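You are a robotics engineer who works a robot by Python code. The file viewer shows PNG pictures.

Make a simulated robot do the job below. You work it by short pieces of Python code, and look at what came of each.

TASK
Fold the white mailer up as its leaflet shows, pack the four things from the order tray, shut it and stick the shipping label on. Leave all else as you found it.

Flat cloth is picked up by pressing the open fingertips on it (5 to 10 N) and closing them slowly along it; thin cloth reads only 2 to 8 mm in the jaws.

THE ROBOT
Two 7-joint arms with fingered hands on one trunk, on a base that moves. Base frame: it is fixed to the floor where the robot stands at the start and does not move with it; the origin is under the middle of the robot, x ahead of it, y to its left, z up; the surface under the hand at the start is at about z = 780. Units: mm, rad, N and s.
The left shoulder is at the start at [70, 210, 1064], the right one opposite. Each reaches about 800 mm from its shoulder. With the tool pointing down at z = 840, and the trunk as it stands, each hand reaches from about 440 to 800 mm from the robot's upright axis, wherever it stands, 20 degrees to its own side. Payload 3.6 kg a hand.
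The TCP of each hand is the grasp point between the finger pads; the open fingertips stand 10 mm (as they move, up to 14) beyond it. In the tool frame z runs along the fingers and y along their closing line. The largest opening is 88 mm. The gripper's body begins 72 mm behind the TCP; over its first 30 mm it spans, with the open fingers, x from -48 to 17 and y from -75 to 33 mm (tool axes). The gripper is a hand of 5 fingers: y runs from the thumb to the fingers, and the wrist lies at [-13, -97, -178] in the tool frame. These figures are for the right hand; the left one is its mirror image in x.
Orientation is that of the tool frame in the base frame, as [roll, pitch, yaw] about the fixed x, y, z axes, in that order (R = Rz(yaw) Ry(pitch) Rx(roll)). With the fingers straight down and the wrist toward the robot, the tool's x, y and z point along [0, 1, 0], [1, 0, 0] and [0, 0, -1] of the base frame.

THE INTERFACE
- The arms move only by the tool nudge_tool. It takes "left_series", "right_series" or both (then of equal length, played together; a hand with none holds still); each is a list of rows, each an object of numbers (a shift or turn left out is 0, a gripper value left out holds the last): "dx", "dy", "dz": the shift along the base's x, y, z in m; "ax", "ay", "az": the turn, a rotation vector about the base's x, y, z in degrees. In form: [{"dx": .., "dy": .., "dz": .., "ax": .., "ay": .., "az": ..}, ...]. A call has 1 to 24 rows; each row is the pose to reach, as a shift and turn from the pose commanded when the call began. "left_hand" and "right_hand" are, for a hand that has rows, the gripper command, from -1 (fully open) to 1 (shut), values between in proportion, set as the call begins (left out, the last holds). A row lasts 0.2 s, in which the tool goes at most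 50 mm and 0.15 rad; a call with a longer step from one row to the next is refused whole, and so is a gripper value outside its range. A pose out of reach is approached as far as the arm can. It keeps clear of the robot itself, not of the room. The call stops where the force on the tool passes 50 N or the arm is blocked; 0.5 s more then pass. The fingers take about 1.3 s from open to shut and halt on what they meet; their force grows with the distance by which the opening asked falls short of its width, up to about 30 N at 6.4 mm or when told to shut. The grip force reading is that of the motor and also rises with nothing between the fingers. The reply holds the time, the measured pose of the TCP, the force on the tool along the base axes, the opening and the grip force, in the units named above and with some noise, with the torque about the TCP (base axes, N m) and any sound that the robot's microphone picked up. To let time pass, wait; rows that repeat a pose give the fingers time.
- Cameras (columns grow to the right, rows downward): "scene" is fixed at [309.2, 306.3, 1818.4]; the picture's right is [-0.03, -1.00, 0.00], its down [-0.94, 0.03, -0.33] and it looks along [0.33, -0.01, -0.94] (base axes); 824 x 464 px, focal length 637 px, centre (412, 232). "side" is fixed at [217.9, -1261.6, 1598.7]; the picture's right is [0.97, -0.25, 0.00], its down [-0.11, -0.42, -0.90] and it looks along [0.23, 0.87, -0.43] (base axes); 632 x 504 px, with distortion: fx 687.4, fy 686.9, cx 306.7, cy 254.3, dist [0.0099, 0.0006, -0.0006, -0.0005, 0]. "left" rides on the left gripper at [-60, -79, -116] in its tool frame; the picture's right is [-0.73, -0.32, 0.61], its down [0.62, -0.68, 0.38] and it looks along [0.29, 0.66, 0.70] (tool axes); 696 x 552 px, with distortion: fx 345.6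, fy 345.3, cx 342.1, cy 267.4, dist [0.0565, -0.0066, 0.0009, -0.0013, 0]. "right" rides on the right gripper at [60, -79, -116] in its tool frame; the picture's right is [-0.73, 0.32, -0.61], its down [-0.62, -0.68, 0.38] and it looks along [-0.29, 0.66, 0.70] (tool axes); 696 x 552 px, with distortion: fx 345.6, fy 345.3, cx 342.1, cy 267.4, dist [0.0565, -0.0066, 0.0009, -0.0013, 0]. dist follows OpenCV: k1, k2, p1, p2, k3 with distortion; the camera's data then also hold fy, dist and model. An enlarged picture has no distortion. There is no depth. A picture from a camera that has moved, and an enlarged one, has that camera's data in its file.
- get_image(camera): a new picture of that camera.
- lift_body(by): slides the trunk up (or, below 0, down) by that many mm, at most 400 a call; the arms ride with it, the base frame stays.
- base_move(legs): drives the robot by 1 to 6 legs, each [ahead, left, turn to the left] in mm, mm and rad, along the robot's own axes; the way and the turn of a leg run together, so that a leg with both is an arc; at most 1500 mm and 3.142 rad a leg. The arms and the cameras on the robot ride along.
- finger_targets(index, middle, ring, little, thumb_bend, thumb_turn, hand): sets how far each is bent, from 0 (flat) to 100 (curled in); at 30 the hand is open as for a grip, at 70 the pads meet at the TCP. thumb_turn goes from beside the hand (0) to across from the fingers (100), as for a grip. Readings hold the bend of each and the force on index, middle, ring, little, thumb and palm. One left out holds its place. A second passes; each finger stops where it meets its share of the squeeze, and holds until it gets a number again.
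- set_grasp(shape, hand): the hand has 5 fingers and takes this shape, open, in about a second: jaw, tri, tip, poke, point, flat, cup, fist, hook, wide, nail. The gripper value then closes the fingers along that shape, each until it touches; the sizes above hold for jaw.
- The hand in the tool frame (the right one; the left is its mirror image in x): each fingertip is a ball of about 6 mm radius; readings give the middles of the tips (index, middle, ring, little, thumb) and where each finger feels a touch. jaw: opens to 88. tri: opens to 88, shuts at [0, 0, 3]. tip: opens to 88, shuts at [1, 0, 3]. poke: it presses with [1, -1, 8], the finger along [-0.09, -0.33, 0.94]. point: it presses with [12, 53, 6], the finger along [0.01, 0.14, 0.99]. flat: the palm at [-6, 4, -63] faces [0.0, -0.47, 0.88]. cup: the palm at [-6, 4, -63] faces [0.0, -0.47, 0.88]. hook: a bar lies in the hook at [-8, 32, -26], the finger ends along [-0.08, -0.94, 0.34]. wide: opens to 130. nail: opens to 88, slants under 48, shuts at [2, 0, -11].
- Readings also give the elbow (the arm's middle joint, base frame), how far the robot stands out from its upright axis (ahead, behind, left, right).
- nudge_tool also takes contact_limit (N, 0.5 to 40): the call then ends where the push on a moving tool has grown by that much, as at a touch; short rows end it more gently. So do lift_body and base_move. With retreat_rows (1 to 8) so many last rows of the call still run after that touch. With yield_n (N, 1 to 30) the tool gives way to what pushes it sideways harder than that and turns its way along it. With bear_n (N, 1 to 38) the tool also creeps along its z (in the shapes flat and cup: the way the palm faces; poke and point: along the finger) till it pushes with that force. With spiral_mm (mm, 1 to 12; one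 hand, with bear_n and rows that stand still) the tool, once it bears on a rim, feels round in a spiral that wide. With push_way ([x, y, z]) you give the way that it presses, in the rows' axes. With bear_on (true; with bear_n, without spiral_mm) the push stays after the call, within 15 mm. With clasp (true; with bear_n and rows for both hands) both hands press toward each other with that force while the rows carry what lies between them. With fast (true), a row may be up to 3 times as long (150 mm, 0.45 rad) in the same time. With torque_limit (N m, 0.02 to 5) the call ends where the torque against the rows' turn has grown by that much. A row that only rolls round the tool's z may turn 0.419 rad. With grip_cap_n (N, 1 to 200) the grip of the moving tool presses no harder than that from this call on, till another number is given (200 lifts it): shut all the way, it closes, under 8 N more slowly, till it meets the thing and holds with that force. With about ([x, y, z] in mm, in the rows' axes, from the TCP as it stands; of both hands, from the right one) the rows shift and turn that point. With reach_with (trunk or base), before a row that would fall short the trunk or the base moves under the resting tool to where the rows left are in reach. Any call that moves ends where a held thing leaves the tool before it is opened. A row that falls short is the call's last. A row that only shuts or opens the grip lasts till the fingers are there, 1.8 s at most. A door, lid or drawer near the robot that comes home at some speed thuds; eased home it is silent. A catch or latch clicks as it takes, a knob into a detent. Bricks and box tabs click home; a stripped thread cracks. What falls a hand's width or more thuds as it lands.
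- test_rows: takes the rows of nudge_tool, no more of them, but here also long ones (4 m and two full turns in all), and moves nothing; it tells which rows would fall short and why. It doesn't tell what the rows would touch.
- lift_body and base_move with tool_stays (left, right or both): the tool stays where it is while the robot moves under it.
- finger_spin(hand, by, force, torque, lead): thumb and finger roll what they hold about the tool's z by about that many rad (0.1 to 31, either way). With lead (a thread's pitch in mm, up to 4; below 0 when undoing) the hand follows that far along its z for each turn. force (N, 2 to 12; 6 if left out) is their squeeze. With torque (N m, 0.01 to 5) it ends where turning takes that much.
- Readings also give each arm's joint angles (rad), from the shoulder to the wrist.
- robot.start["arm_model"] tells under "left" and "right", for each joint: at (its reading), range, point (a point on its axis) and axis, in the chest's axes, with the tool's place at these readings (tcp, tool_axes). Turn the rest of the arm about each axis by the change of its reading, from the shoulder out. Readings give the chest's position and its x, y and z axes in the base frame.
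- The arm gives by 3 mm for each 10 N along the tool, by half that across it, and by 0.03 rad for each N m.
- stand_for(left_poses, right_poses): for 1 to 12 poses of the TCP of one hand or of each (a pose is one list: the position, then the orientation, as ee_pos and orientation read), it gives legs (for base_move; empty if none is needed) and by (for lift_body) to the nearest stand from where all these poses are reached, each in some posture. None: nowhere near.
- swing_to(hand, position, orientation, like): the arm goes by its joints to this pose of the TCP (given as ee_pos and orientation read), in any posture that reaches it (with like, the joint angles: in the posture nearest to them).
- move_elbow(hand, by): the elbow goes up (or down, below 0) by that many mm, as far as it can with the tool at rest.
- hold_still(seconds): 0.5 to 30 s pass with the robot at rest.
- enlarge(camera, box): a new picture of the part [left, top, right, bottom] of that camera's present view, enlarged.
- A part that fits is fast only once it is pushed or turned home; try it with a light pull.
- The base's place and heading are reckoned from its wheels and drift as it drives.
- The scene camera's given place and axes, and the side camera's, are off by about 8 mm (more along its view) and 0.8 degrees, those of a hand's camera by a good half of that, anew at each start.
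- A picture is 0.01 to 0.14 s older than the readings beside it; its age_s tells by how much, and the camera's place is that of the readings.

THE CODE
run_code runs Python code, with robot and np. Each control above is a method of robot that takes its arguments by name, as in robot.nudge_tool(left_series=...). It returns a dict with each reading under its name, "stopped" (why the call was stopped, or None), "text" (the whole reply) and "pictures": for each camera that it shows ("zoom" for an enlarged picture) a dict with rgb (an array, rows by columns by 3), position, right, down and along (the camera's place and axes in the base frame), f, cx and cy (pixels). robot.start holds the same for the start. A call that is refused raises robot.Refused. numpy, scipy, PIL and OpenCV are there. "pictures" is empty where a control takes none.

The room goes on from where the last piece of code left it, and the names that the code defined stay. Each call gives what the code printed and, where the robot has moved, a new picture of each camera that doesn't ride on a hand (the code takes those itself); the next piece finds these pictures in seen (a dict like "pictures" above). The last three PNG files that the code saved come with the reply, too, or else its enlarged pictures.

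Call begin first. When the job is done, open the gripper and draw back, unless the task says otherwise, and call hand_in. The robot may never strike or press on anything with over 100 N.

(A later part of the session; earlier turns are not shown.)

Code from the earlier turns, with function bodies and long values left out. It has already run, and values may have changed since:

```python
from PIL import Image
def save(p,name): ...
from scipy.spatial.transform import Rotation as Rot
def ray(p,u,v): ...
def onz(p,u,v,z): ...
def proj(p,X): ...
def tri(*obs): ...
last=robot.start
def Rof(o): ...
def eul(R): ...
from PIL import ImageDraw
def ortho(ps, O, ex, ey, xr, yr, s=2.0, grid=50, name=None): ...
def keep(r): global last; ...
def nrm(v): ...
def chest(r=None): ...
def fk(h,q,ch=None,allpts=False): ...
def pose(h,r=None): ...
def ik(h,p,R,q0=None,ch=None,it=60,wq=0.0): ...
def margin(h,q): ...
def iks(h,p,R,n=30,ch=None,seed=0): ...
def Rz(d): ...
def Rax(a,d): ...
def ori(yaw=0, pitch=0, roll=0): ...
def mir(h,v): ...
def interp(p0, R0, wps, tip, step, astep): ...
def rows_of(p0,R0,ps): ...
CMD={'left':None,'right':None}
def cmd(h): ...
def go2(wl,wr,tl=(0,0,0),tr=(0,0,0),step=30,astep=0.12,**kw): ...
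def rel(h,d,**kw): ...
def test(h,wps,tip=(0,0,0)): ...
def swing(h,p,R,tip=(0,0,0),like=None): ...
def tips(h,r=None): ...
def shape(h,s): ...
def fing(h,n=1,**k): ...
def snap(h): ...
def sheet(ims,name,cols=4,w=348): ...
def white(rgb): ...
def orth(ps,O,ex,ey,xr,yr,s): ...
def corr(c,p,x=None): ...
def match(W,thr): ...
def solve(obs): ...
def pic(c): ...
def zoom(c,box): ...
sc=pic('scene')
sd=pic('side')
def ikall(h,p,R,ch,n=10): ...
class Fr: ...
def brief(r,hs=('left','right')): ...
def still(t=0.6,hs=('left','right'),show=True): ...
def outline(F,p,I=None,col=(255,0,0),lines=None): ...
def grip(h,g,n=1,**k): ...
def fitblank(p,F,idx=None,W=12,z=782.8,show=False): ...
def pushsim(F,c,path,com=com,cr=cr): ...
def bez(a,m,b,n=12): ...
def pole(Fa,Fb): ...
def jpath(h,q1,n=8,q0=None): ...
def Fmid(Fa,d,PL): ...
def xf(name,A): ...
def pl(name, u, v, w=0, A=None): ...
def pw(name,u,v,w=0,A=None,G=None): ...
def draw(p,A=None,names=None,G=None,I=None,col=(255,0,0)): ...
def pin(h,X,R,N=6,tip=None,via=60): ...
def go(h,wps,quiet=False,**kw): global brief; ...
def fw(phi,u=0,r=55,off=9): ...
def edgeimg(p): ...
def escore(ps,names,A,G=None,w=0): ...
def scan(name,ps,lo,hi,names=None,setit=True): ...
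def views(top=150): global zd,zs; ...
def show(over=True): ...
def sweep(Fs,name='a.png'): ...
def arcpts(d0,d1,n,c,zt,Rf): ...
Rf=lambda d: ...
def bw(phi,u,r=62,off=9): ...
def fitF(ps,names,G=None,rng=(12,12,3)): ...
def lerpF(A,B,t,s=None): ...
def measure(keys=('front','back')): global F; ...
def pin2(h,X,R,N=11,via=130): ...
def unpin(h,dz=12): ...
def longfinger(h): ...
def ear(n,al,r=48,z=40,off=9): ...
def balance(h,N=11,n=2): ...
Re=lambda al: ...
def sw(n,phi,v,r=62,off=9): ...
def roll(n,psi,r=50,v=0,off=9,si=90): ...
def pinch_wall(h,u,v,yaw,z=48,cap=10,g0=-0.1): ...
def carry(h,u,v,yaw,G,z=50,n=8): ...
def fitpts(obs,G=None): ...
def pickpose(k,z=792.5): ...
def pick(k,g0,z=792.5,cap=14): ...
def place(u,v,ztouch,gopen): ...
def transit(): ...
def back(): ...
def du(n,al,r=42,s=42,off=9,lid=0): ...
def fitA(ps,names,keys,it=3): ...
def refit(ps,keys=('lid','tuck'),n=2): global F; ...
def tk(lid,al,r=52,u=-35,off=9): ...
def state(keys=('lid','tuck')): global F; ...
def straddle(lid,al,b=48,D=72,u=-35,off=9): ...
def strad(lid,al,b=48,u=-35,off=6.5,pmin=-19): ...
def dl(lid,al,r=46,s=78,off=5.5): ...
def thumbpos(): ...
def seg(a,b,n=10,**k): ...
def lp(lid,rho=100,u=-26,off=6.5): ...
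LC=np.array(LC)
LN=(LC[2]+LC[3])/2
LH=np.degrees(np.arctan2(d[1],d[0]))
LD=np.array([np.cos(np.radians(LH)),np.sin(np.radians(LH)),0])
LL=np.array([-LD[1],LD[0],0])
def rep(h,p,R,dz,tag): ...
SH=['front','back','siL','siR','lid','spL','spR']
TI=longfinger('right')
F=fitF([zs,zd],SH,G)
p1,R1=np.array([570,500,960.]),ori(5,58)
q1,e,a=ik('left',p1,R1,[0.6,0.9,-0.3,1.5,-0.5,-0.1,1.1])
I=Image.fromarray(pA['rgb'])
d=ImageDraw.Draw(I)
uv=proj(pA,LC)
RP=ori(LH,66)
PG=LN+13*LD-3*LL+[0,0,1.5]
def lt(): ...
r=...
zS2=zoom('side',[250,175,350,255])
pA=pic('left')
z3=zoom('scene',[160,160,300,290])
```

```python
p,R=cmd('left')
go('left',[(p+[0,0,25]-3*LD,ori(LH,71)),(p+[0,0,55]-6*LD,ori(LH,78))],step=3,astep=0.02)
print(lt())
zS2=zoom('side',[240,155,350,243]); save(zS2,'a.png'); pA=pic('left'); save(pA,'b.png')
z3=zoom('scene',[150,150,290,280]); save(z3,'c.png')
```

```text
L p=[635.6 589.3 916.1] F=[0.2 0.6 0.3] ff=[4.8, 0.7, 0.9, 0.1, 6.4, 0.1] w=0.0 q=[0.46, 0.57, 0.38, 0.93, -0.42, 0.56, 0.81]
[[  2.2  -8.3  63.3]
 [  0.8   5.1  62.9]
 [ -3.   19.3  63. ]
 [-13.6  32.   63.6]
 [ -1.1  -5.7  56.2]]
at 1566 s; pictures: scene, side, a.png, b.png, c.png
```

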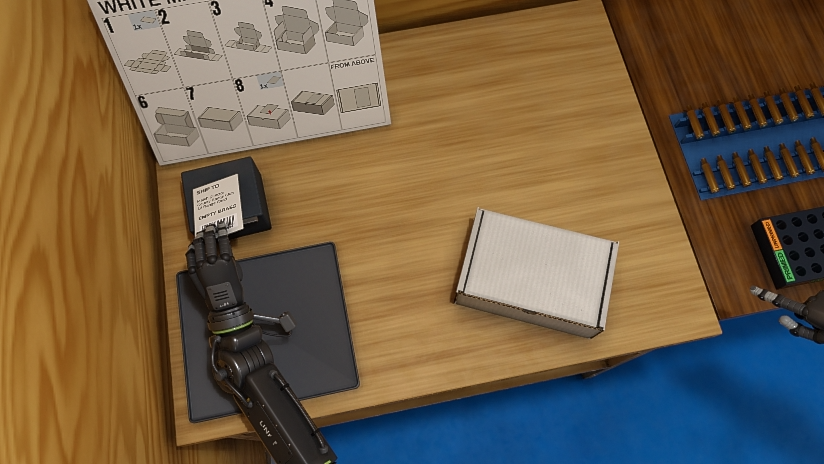

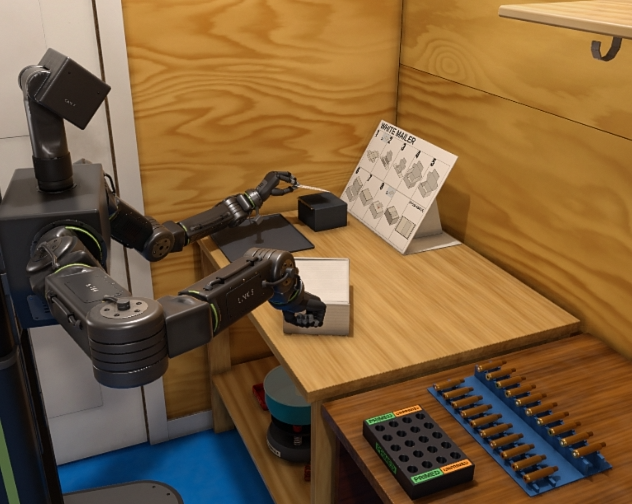

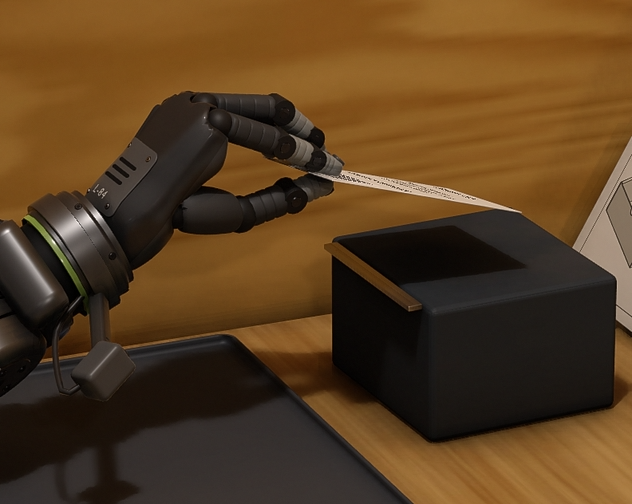

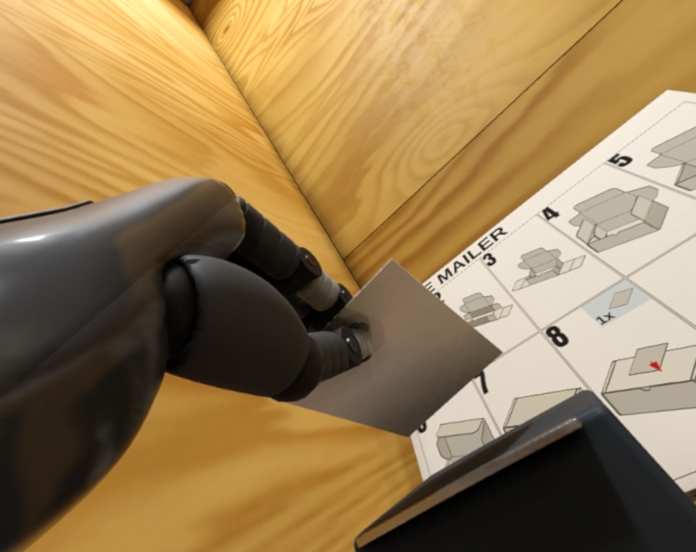

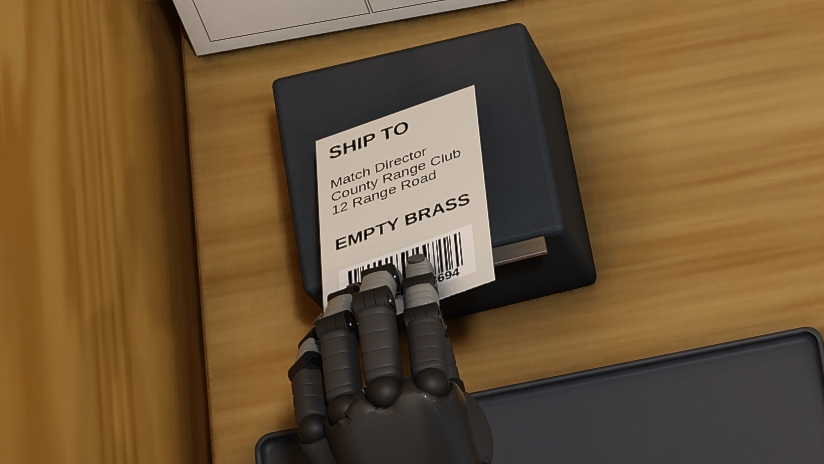

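```python
from scipy.optimize import least_squares
LM={'FL':(-38,57,0),'FR':(38,57,0),'NR':(38,-57,0),'NL':(-38,-57,0)}
def fitlabel(obs,x0):
    def res(x):
        R=Rot.from_rotvec(x[3:]).as_matrix(); return np.concatenate([proj(p,x[:3]+R@np.array(LM[k]))[0]-np.array(uv) for p,k,uv in obs])
    s=least_squares(res,x0,x_scale=[1,1,1,.01,.01,.01]); print('res',np.round(s.fun,1)); return s.x[:3],Rot.from_rotvec(s.x[3:]).as_matrix()
obs=[(pA,'NR',(392,261)),(pA,'FR',(502,353)),(pA,'FL',(409,436)),(z3,'FL',(316,141)),(z3,'FR',(474,85)),(z3,'NR',(495,279)),(zS2,'FR',(522,212))]
c,RLb=fitlabel(obs,np.r_[680,600,900,0,0,np.radians(LH-90)])
p,R=pose('left'); cT=R.T@(c-p); RT=R.T@RLb
print(c,RLb,cT,RT,sep='\n'); print([ (k,c+RLb@np.array(v)) for k,v in LM.items()])
print('tips in label frame',np.round((tips('left')-c)@RLb,1))
```

```text
res [-1.2 -0.2  0.2  0.9 -2.9  2.5  0.7 -1.7  1.3 -1.1  1.3  0.5  0.5 -0.5]
[676.  601.1 902.7]
[[ 0.3  0.9  0.3]
 [-1.   0.2  0.2]
 [ 0.1 -0.3  0.9]]
[ 2.7 -4.4 43.9]
[[-1.   0.   0.2]
 [ 0.1 -0.1  1. ]
 [ 0.   1.   0.1]]
[('FL', array([719.1, 649.2, 880. ])), ('FR', array([738.9, 576.6, 890.7])), ('NR', array([632.9, 552.9, 925.4])), ('NL', array([613.1, 625.5, 914.6]))]
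tips in label frame [[  7.5 -40.2   2.4]
 [ -5.8 -41.4   3.6]
 [-20.  -45.    4.7]
 [-33.  -55.3   4. ]
 [  3.8 -41.2  -4.8]]
at 1566 s; pictures: none, as the robot has not moved
```

```python
def lab(E,beta,G=None,dyaw=0):
    G=G or F; u=Rz(dyaw)@G.u; v=Rz(dyaw)@G.v; b=np.radians(beta); Z=np.array([0,0,1.])
    y=v*np.cos(b)-Z*np.sin(b); Rl=np.array([u,y,np.cross(u,y)]).T
    Rt_=Rl@RT.T; return np.array(E)-57*y-Rt_@cT,Rt_
views(); F=fitF([zs,zd],SH,F); F=fitF([zs,zd],SH,F)
p,R=cmd('left'); pe,Re=lab(F.P(20.4,57,105),21)
W=[(p-50*LD+[0,0,35],R),(np.array([570,380,965.]),Rz(-15)@R),lab(F.P(-40,57,135),21),(pe,Re)]
r=test('left',W+[lab(F.P(20.4,57,78),20)])
go('left',W,step=14,astep=0.06)
print(last['left_elbow'])
views(); pA=pic('left'); 
def drawlab(p,c,Rl):
    I=Image.fromarray(p['rgb']); d=ImageDraw.Draw(I); uv=proj(p,[c+Rl@np.array(v) for v in LM.values()]); d.line([tuple(x) for x in np.r_[uv,uv[:1]]],fill=(255,0,0)); return I
p,R=pose('left'); c=p+R@cT; RLb=R@RT
drawlab(zs,c,RLb).save('a.png'); drawlab(zd,c,RLb).save('b.png'); drawlab(pA,c,RLb).save('c.png')
```

```text
Fr(572.5,107.5,-16.62)
Fr(572.5,107.5,-16.62)
every row is in reach
left fingertips at the last pose, as now bent (base frame): [[533.0, 91.0, 896.0], [536.0, 104.0, 897.0], [537.0, 118.0, 898.0], [532.0, 134.0, 902.0], [531.0, 96.0, 888.0]]
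L p=[530.   96.8 921.3] F=[-0.7  0.2  0.2] ff=[6.3, 0.9, 0.8, 0.2, 8.0, 0.0] w=0.0 q=[-0.03, 0.29, -0.29, 2.08, -0.54, -0.02, 0.67]
[87.7, 288.6, 797.1]
at 1576 s; pictures: scene, side, a.png, b.png, c.png
```

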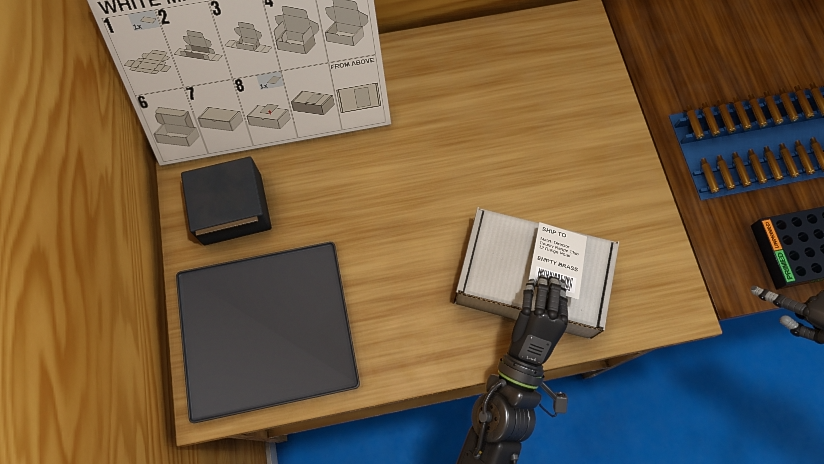

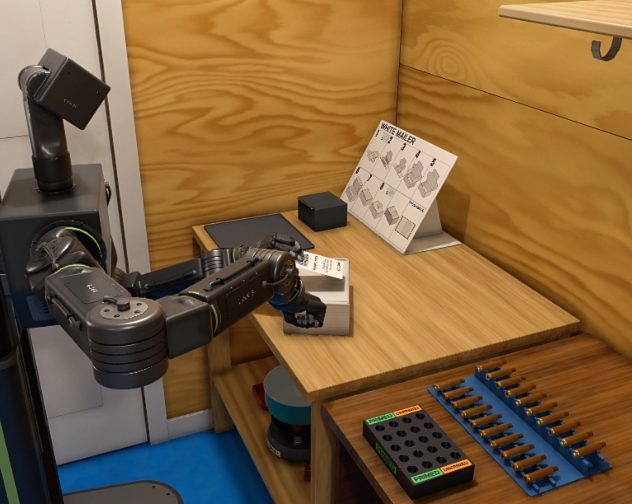

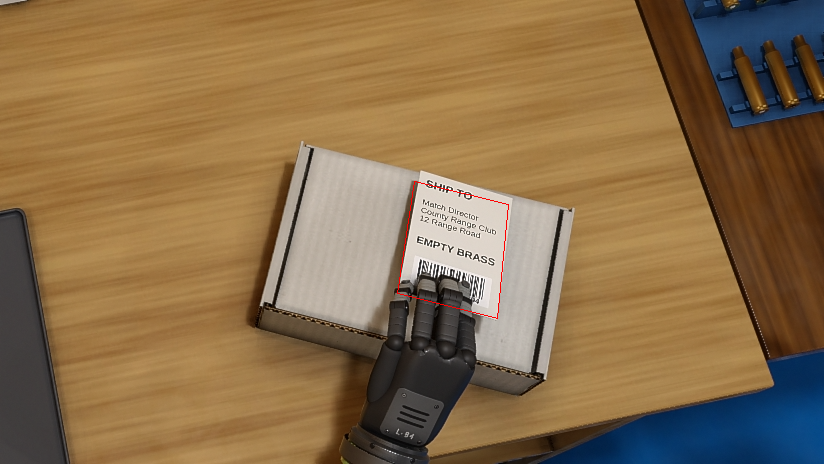

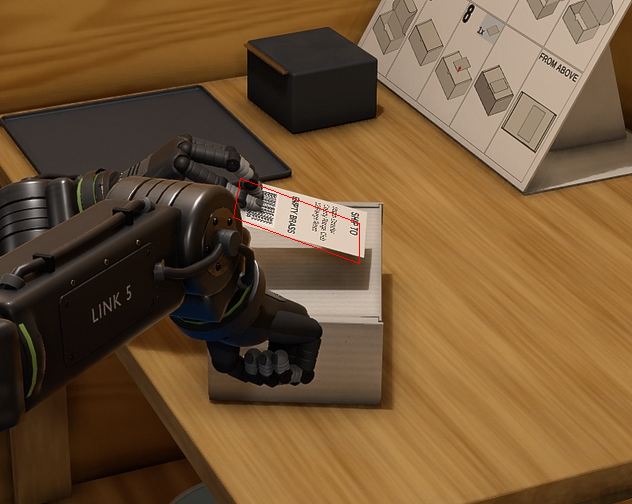

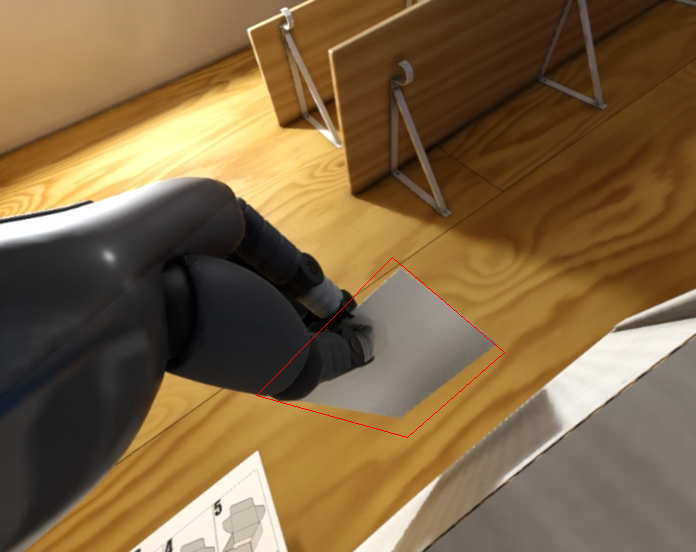

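```python
obs=[(pA,'NR',(401,267)),(pA,'FR',(496,345)),(pA,'FL',(402,417)),(zs,'FL',(420,170)),(zs,'FR',(513,195)),(zd,'FL',(367,209)),(zd,'FR',(362,259))]
c,RLb=fitlabel(obs,np.r_[c,Rot.from_matrix(RLb).as_rotvec()])
p,R=pose('left'); cT=R.T@(c-p); RT=R.T@RLb
print([ (k,F.L(c+RLb@np.array(v))) for k,v in LM.items()])
print('tips in label frame',np.round((tips('left')-c)@RLb,1))
pe,Re=lab(F.P(20.4,57,86),19); print(F.L(pe),np.degrees(Rot.from_matrix(Re@R.T).as_rotvec()))
print(last['right_fingertips'], TI)
Rr=ori(50,-14)
q,e,a=ik('right',F.P(20,45,92)-Rr@TI,Rr); print(q,e,margin('right',q).min())
print([F.L(F.P(20,45,92)+Rr@(np.array(t)-TI)) for t in last['right_fingertips']])
```

```text
res [ 0.  -0.   1.2 -1.3 -3.   0.3  0.3 -0.7 -1.2  2.5  0.8  3.   2.4 -1.1]
[('FL', array([-17.1,  63.7, 114.5])), ('FR', array([ 58.6,  61.1, 108.2])), ('NR', array([ 57.4, -48.8, 138.6])), ('NL', array([-18.3, -46.2, 144.9]))]
tips in label frame [[  9.2 -43.6   1.1]
 [ -5.7 -44.8   2.5]
 [-19.1 -46.1   1.7]
 [-33.  -57.    1.7]
 [  3.8 -45.3  -8. ]]
[ 23.2 -41.1 119.5] [-3.5  4.7  2.1]
[[10.3, 80.1, -19.2], [-7.7, -6.3, -48.6], [-21.4, -7.5, -50.9], [-31.6, -8.3, -56.9], [15.6, 25.4, -23.7]] [ 10.6  80.9 -21.8]
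[ 1.8  0.3 -2.   1.4  1.8 -0.9  0.2] 0.00046016173784206 0.5241511288731622
[array([21.4, 44.7, 89.7]), array([ 99. ,  30.8, 139.1]), array([105. ,  43.1, 141.6]), array([108.4,  52.8, 147.6]), array([ 67. ,  19.2, 107.3])]
at 1576 s; pictures: none, as the robot has not moved
```

```python
shape('right','point'); r=shape('right','point'); PT=np.array(r['right_fingertips'][0]); print(r['right_fingertips']); CMD['right']=None
Rr=ori(52,0)
go('right',[(F.P(170,30,160),Rr),(F.P(22,44,125),Rr)],tip=PT,step=25,quiet=True)
go('left',[lab(F.P(20.4,57,85),19)],step=4,astep=0.03,contact_limit=3)
views(); pA=pic('left'); p,R=pose('left'); c=p+R@cT; RLb=R@RT
drawlab(zs,c,RLb).save('a.png'); drawlab(zd,c,RLb).save('b.png'); drawlab(pA,c,RLb).save('c.png')
print([ (k,F.L(c+RLb@np.array(v))) for k,v in LM.items()])
```

```text
[[10.5, 49.8, 1.9], [-7.7, -6.3, -48.6], [-21.4, -7.5, -50.9], [-31.6, -8.3, -56.9], [15.6, 25.4, -23.7]]
L p=[526.7  98.  900.5] F=[ 0.1 -0.2 -0.1] ff=[4.3, 2.7, 0.3, 0.0, 7.0, 0.0] w=0.0 q=[-0.08, 0.24, -0.28, 2.08, -0.54, -0.06, 0.67]
[('FL', array([-18.8,  56.9,  84.4])), ('FR', array([57.2, 56.9, 83.9])), ('NR', array([ 57.4, -50.9, 121.1])), ('NL', array([-18.6, -50.8, 121.7]))]
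at 1583 s; pictures: scene, side, a.png, b.png, c.png
```

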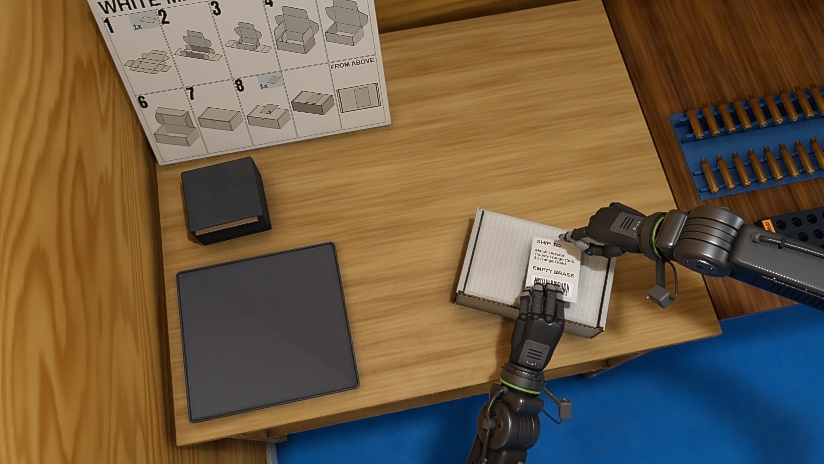

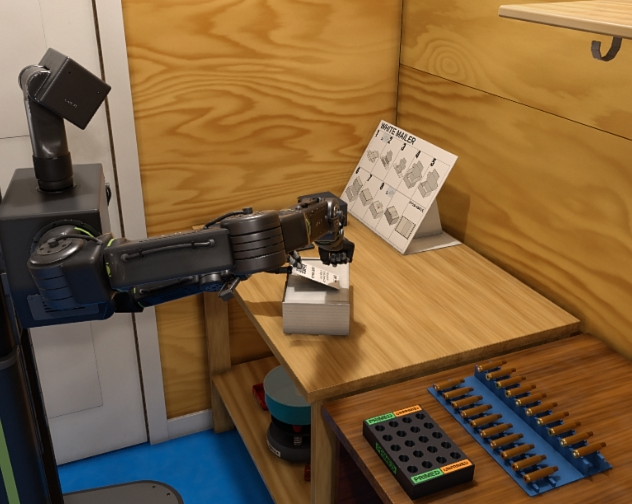

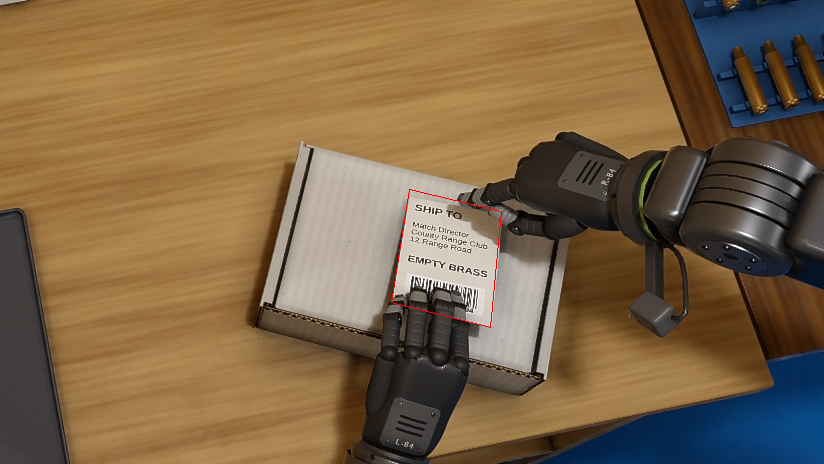

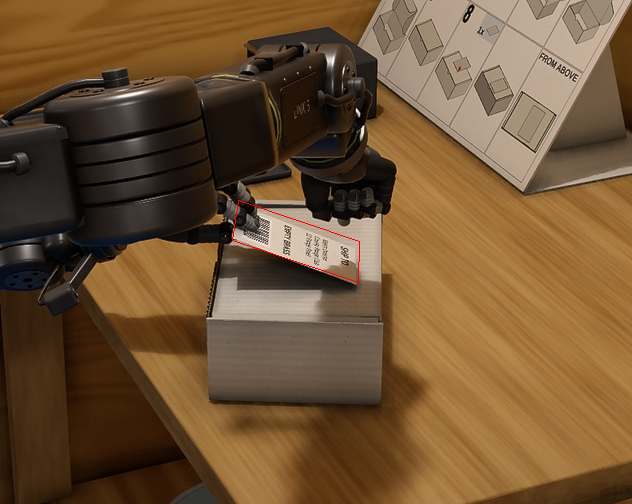

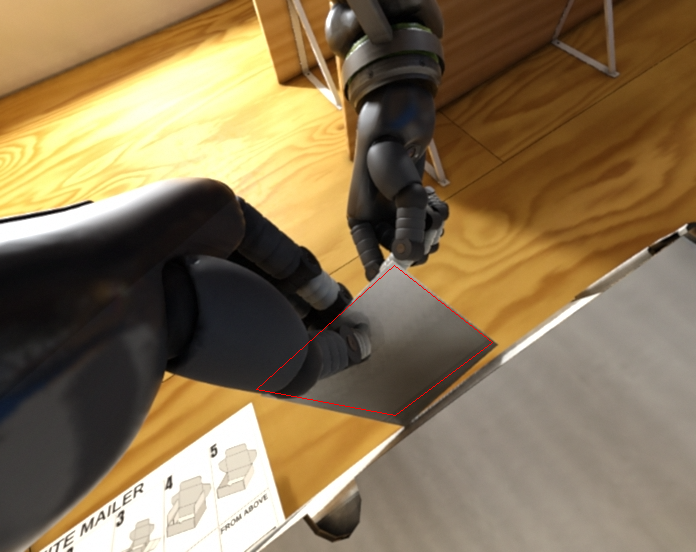

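```python
print([F.L(onz(zs,u,v,862)).round(1) for u,v in ((303,142),(574,209),(545,380),(259,307))])
go('left',[lab(F.P(21,57,78.5),17)],step=1.5,astep=0.01,contact_limit=2.5)
go('right',[(F.P(21,46,96),Rr)],tip=PT,step=8,quiet=True)
r=go('right',[(F.P(21,46,82),Rr)],tip=PT,step=1,contact_limit=1.5)
print(F.L(tips('right')[0])); still(0.5)
views(); pA=pic('left'); p,R=pose('left'); c=p+R@cT; RLb=R@RT
drawlab(zs,c,RLb).save('a.png'); drawlab(zd,c,RLb).save('b.png'); drawlab(pA,c,RLb).save('c.png')
print(F.L(tips('right')[0]),F.L(tips('left')[4]))
```

```text
[array([-112.4,   77.4,   79.2]), array([114.9,  76. ,  79.2]), array([114.1, -69.6,  79.2]), array([-115.3,  -69.2,   79.2])]
L p=[525.7  98.8 890.2] F=[0.2 0.2 0.1] ff=[4.9, 1.5, 0.6, 0.0, 7.0, 0.0] w=0.0 q=[-0.11, 0.17, -0.24, 2.03, -0.56, 0.05, 0.64]
R p=[587.4  30.1 871.2] F=[-0.4 -0.5 -0.8] ff=[0.0, 0.0, 0.0, 0.0, 0.0, 0.1] w=80.7 q=[1.74, 0.31, -1.97, 1.41, 1.66, -0.63, 0.21]
stopped in row 13 (right hand): the force on the tool changed by as much as was asked; the commanded pose now lies on the row's line, as far along as the tool got
[16.1 44.9 90.1]
L p=[525.7  99.  890.6] F=[-0.  -0.3  0. ] ff=[4.6, 0.9, 1.0, 0.0, 6.2, 0.1] w=0.0 q=[-0.11, 0.17, -0.24, 2.03, -0.56, 0.05, 0.64]
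R p=[587.4  30.1 871.3] F=[ 0.  -0.2 -0. ] ff=[0.0, 0.0, 0.0, 0.0, 0.0, 0.0] w=80.7 q=[1.74, 0.31, -1.97, 1.41, 1.66, -0.63, 0.21]
[17.4 44.8 88.2] [ 22.4 -42.9 101.1]
at 1590 s; pictures: scene, side, a.png, b.png, c.png
```

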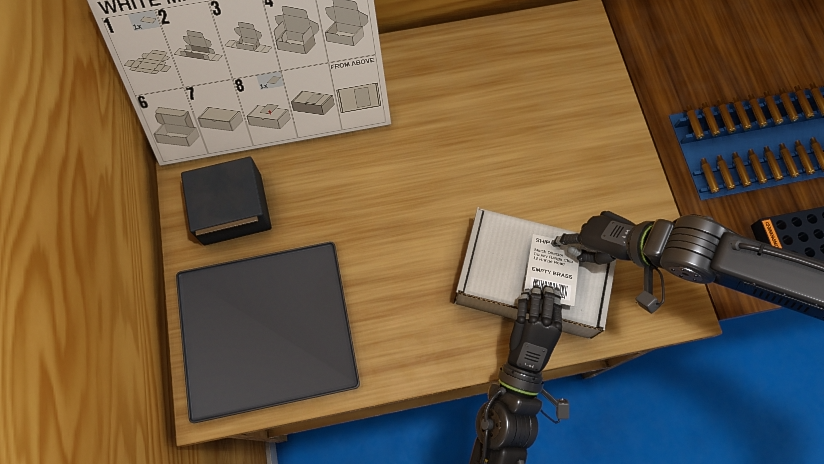

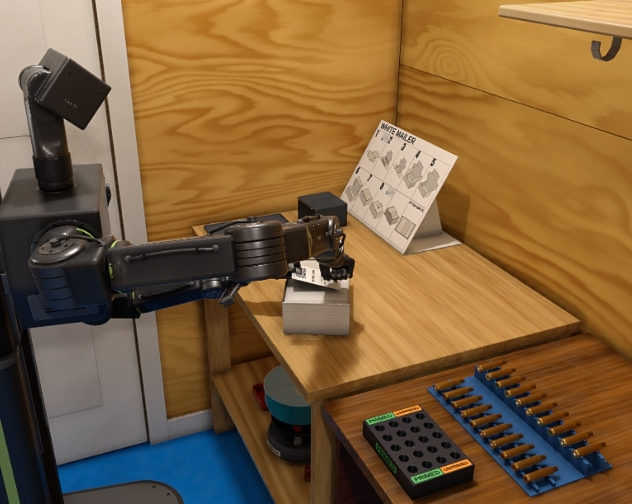

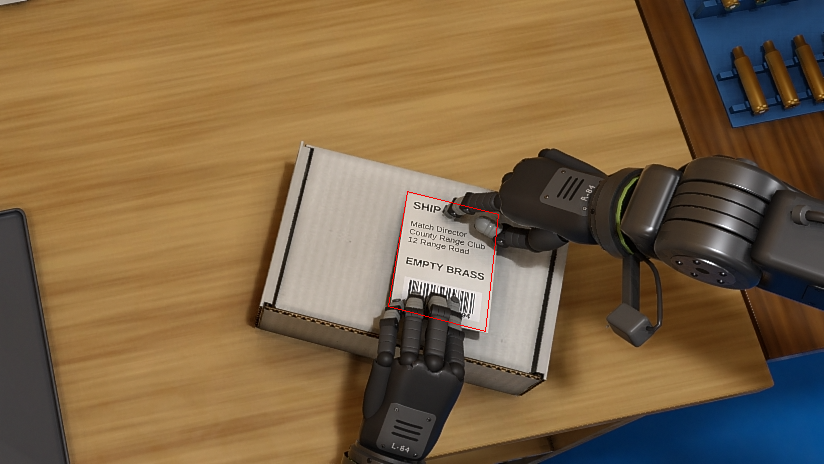

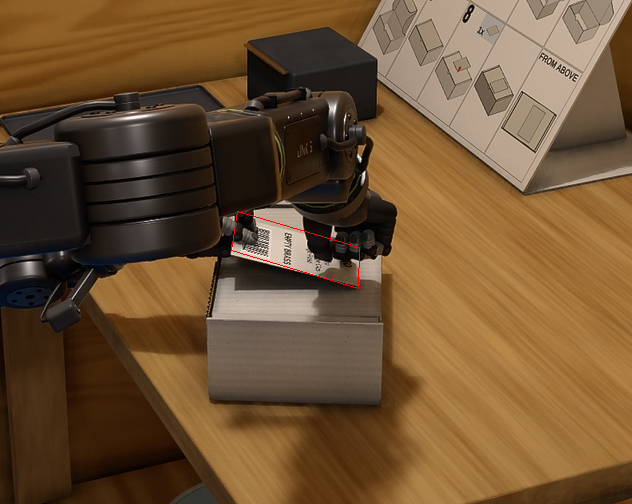

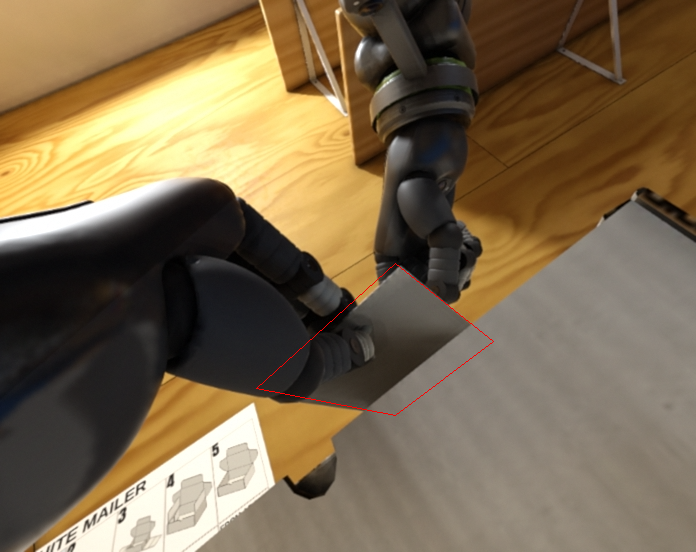

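```python
rel('right',[0,0,3]+3*F.v+3*F.u,step=2,quiet=True)
rel('left',3*F.v,step=1)
r=keep(robot.nudge_tool(right_series=[{'dx':0}]*6,bear_n=2.5,bear_on=True)); CMD['right']=None; brief(r)
print(F.L(tips('right')[0]),F.L(tips('left')[4]))
views(); p,R=pose('left'); c=p+R@cT; RLb=R@RT
drawlab(zs,c,RLb).save('a.png'); drawlab(zd,c,RLb).save('b.png'); save(pic('right'),'c.png')
```

```text
L p=[528.   95.4 890.8] F=[-0.2 -0.9  0.7] ff=[5.5, 0.5, 1.3, 0.0, 7.1, 0.0] w=0.0 q=[-0.1, 0.17, -0.24, 2.02, -0.56, 0.05, 0.64]
L p=[528.   95.2 890.9] F=[-0.2  0.2 -0. ] ff=[4.8, 0.6, 2.1, 0.0, 7.5, 0.0] w=0.0 q=[-0.1, 0.17, -0.25, 2.02, -0.56, 0.05, 0.64]
R p=[589.7  26.7 869.2] F=[-0.1 -0.1  0.4] ff=[0.9, 0.0, 0.0, 0.0, 0.0, 0.1] w=80.7 q=[1.73, 0.32, -1.96, 1.4, 1.67, -0.63, 0.19]
[20.  48.9 86.9] [ 25.3 -39.6 101.4]
at 1594 s; pictures: scene, side, a.png, b.png, c.png
```

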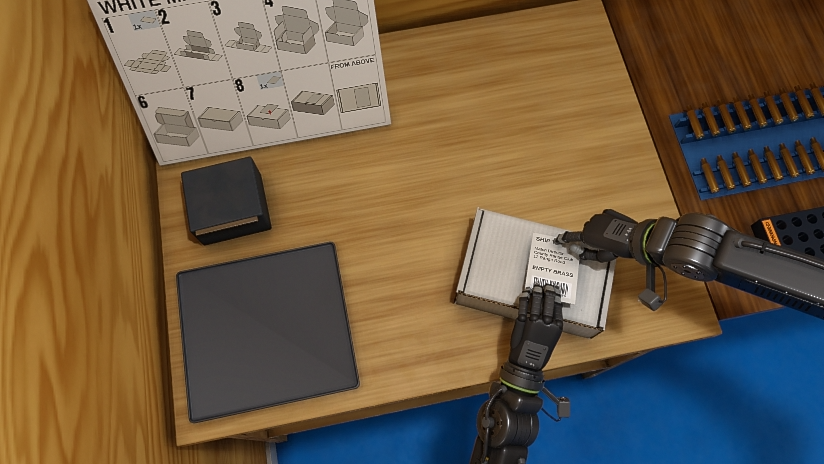

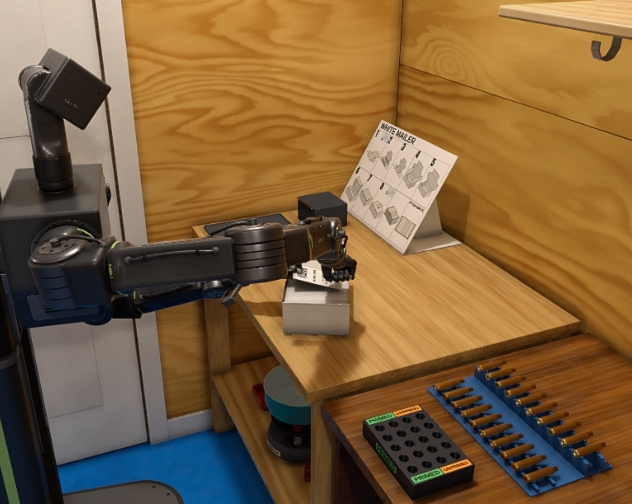

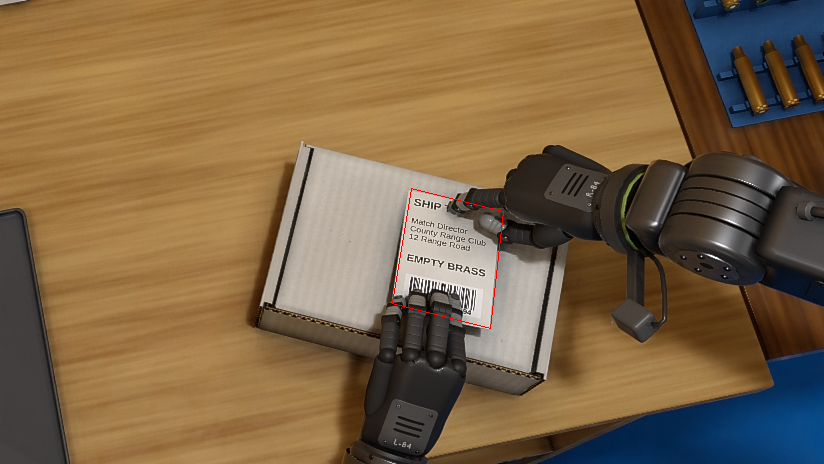

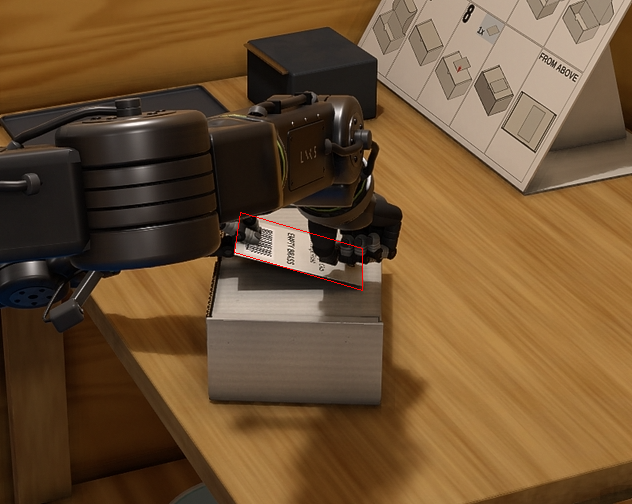

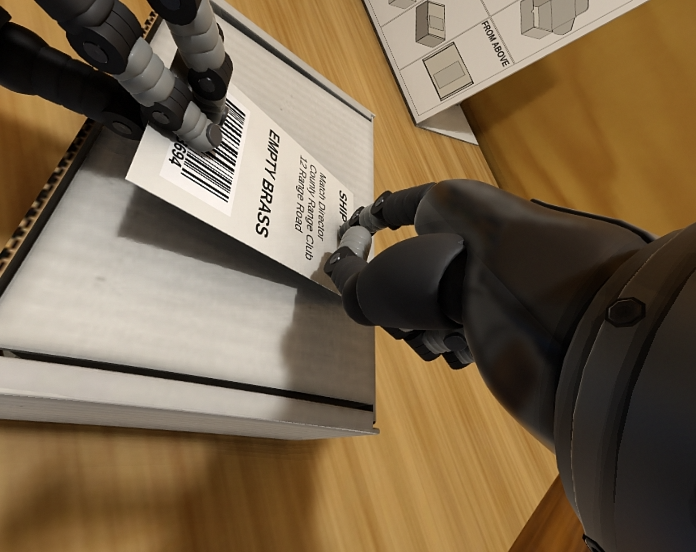

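```python
still(1.5)
print(last['left_bend'])
r=fing('left',1,index=55,middle=55,ring=55,little=55); brief(r); print([F.L(t).round(1) for t in tips('left')])
CMD['left']=None
rel('left',-12*F.v+[0,0,-2],step=1.5); brief(last,('right',))
rel('left',-22*F.v,step=2); brief(last,('right',))
views(); show(False); save(pic('right'),'c.png')
```

```text
L p=[528.   95.2 890.9] F=[ 0.2 -0.  -0.1] ff=[4.1, 0.8, 2.4, 0.0, 7.4, 0.0] w=0.0 q=[-0.1, 0.17, -0.25, 2.02, -0.56, 0.05, 0.64]
R p=[590.8  26.9 868.3] F=[-0.3 -0.3  1.2] ff=[1.2, 0.1, 0.0, 0.1, 0.1, 0.0] w=0.0 q=[1.72, 0.32, -1.96, 1.4, 1.67, -0.63, 0.19]
[70.0, 71.0, 72.0, 72.0, 69.0, 100.0]
L p=[528.1  95.2 890.8] F=[ 0.1  0.1 -0.1] ff=[0.1, 0.0, 0.0, 0.1, 0.3, 0.0] w=3.9 q=[-0.1, 0.17, -0.25, 2.02, -0.56, 0.05, 0.64]
R p=[590.4  27.3 868. ] F=[ 0.3 -0.4  1.8] ff=[2.5, 0.0, 0.0, 0.0, 0.1, 0.0] w=80.4 q=[1.72, 0.32, -1.96, 1.4, 1.66, -0.62, 0.19]
[array([ 29.3, -30.7, 116.5]), array([ 16.3, -30.7, 121.7]), array([  2.8, -33.5, 120. ]), array([-10.7, -43.3, 125.9]), array([ 25.3, -39.5, 101.3])]
L p=[516.7  99.9 888.2] F=[ 0.8  0.7 -0.3] ff=[0.0, 0.0, 0.0, 0.0, 0.1, 0.1] w=12.8 q=[-0.14, 0.18, -0.23, 2.05, -0.55, 0.06, 0.64]
R p=[591.   26.2 867. ] F=[ 0.6 -0.2  1. ] ff=[1.8, 0.0, 0.1, 0.0, 0.0, 0.1] w=80.4 q=[1.72, 0.32, -1.96, 1.4, 1.66, -0.63, 0.19]
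L p=[495.9 106.6 888. ] F=[ 0.1 -0.4  0.2] ff=[0.0, 0.0, 0.1, 0.0, 0.0, 0.1] w=21.1 q=[-0.21, 0.19, -0.21, 2.12, -0.55, 0.07, 0.63]
R p=[589.5  24.8 864.9] F=[-0.2 -0.9  1. ] ff=[1.7, 0.1, 0.0, 0.0, 0.0, 0.1] w=0.0 q=[1.72, 0.32, -1.96, 1.4, 1.66, -0.62, 0.19]
at 1602 s; pictures: scene, side, a.png, b.png, c.png
```

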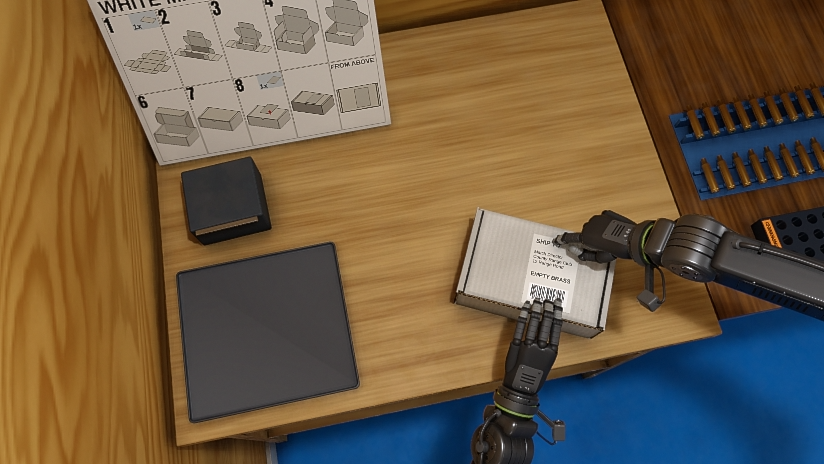

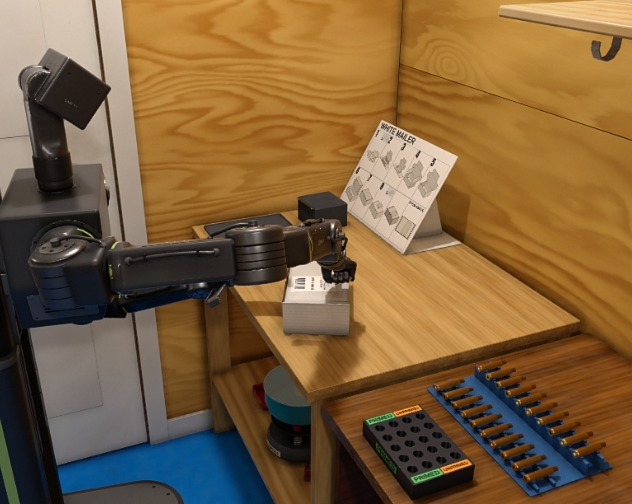

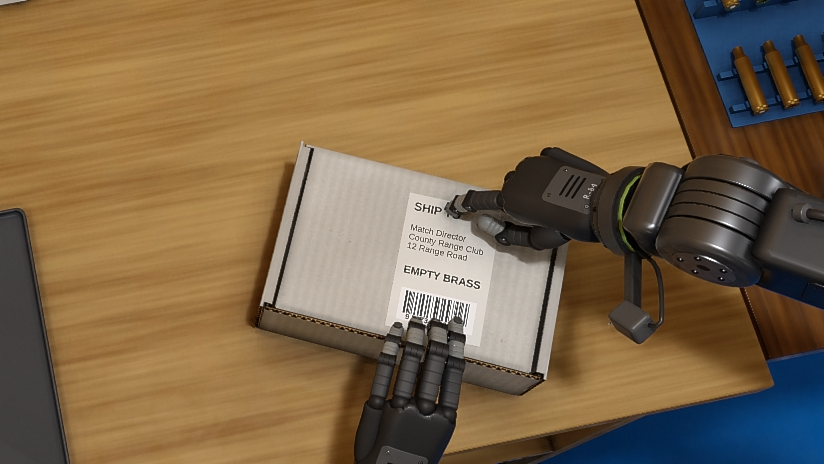

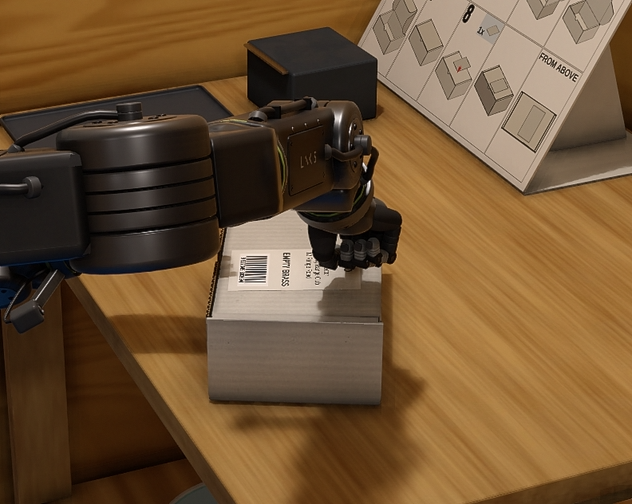

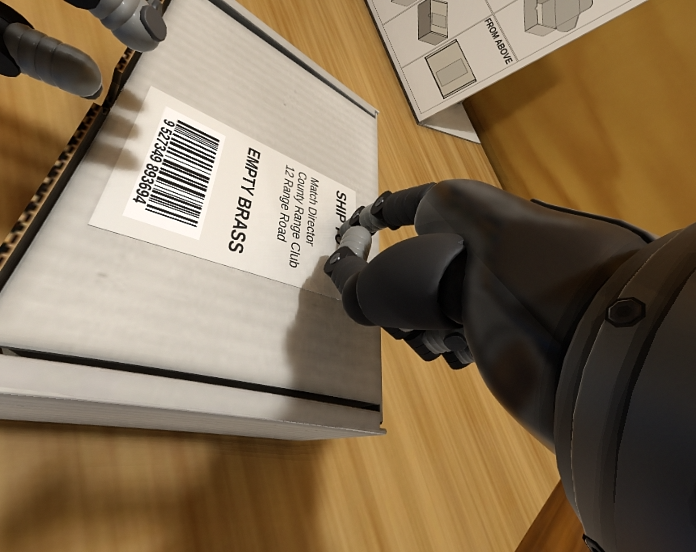

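```python
p,R=cmd('left')
go('left',[(p-30*F.v+[0,0,40],R),(np.array([510,330,970.]),ori(-15,45))],step=15,quiet=True)
def press(u,v,N=7,t=6):
    go('right',[(F.P(u,v,100),Rr),(F.P(u,v,88),Rr)],tip=PT,step=8,quiet=True)
    r=keep(robot.nudge_tool(right_series=[{'dx':0}]*t,bear_n=N)); 
    r=keep(robot.nudge_tool(right_series=[{'dx':0}]*t,bear_n=N)); CMD['right']=None
    print(u,v,F.L(tips('right')[0]).round(1),r['right_finger forces'],r.get('right_mean force'),[l for l in r['text'].split('\n') if 'sound' in l.lower()])
    rel('right',[0,0,16],step=4,quiet=True)
r=keep(robot.nudge_tool(right_series=[{'dx':0}]*8,bear_n=7)); brief(r,('right',)); CMD['right']=None
rel('right',[0,0,16],step=4,quiet=True)
press(21,3)
views(); show(False)
```

```text
R p=[590.9  27.8 862.9] F=[-0.8 -1.5  5.5] ff=[7.1, 0.1, 0.0, 0.1, 0.1, 0.0] w=0.0 q=[1.71, 0.32, -1.95, 1.4, 1.65, -0.62, 0.19]
21 3 [17.3  2.6 79.8] [6.3, 0.1, 0.0, 0.0, 0.0, 0.1] [-0.74, -1.97, 6.66] []
at 1617 s; pictures: scene, side, a.png, b.png
```

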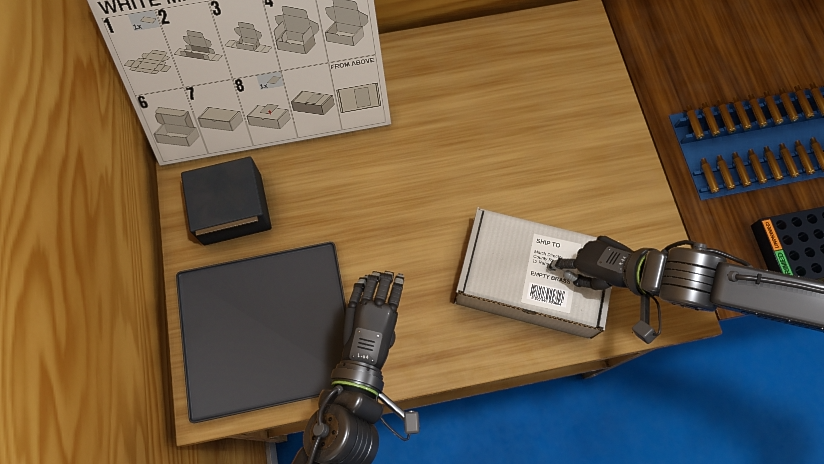

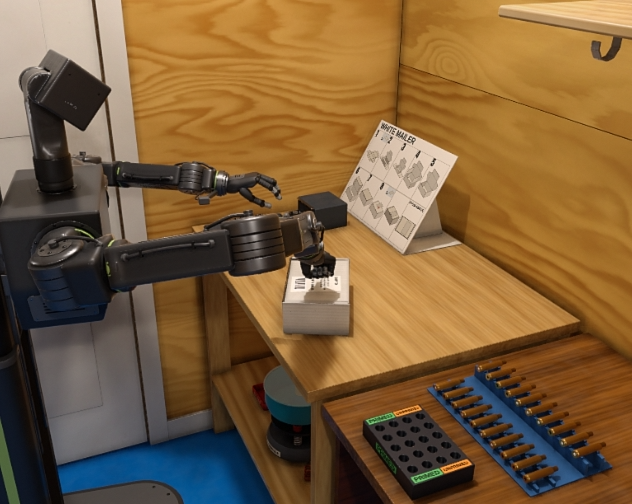

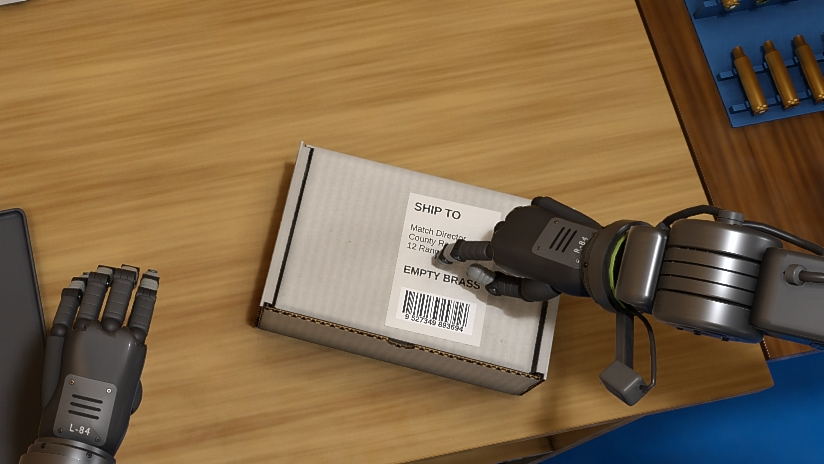

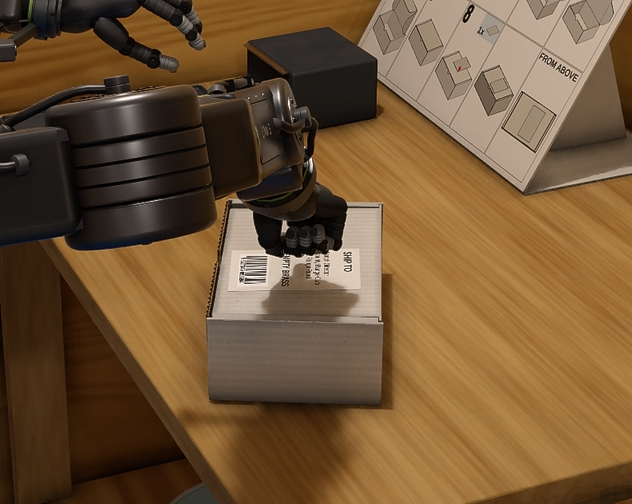

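```python
for u,v in ((-2,44),(48,44),(48,3),(-2,3),(-2,-40),(23,-40),(48,-40)): press(u,v,N=7,t=7)
go('right',[(F.P(60,-20,150),Rr),(F.P(220,20,170),ori(45,0))],tip=PT,step=20,quiet=True)
go('right',[(np.array([440,-290,940.]),ori(40,0))],step=20,quiet=True)
still(3,show=False)
c=F.P(0,0,78); uv=proj(sc,c)[0]; zA=zoom('scene',[uv[0]-130,uv[1]-75,uv[0]+130,uv[1]+75]); save(zA,'a.png')
uv=proj(sd,c)[0]; zB=zoom('side',[uv[0]-60,uv[1]-35,uv[0]+60,uv[1]+61]); save(zB,'b.png')
F=fitF([zA,zB],SH,F)
ortho(zA,F.P(0,0,78.5),F.u,F.v,(-130,130),(-90,95),s=3,grid=20,name='c.png')
```

```text
-2 44 [-6.4 42.9 80.6] [6.2, 0.1, 0.2, 0.0, 0.0, 0.0] [-1.59, -1.92, 6.39] []
48 44 [44.  45.9 81.9] [7.0, 0.0, 0.0, 0.0, 0.0, 0.0] [-1.35, -0.94, 7.09] []
48 3 [43.7  3.7 79.7] [7.0, 0.0, 0.0, 0.1, 0.0, 0.1] [-1.45, -1.4, 6.74] []
-2 3 [-7.6  2.  80.7] [6.4, 0.1, 0.1, 0.1, 0.0, 0.1] [-1.48, -0.88, 6.71] []
-2 -40 [ -7.2 -41.5  79. ] [7.0, 0.1, 0.0, 0.1, 0.1, 0.0] [-1.4, -0.72, 6.54] []
23 -40 [ 18.9 -38.5  77.1] [7.5, 0.0, 0.1, 0.0, 0.0, 0.0] [-1.06, -1.5, 6.32] []
48 -40 [ 44.  -40.3  79.1] [6.3, 0.1, 0.1, 0.0, 0.0, 0.1] [-0.54, -1.91, 6.29] []
Fr(572.0,108.0,-16.62)
at 1672 s; pictures: scene, side, a.png, b.png, c.png
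```

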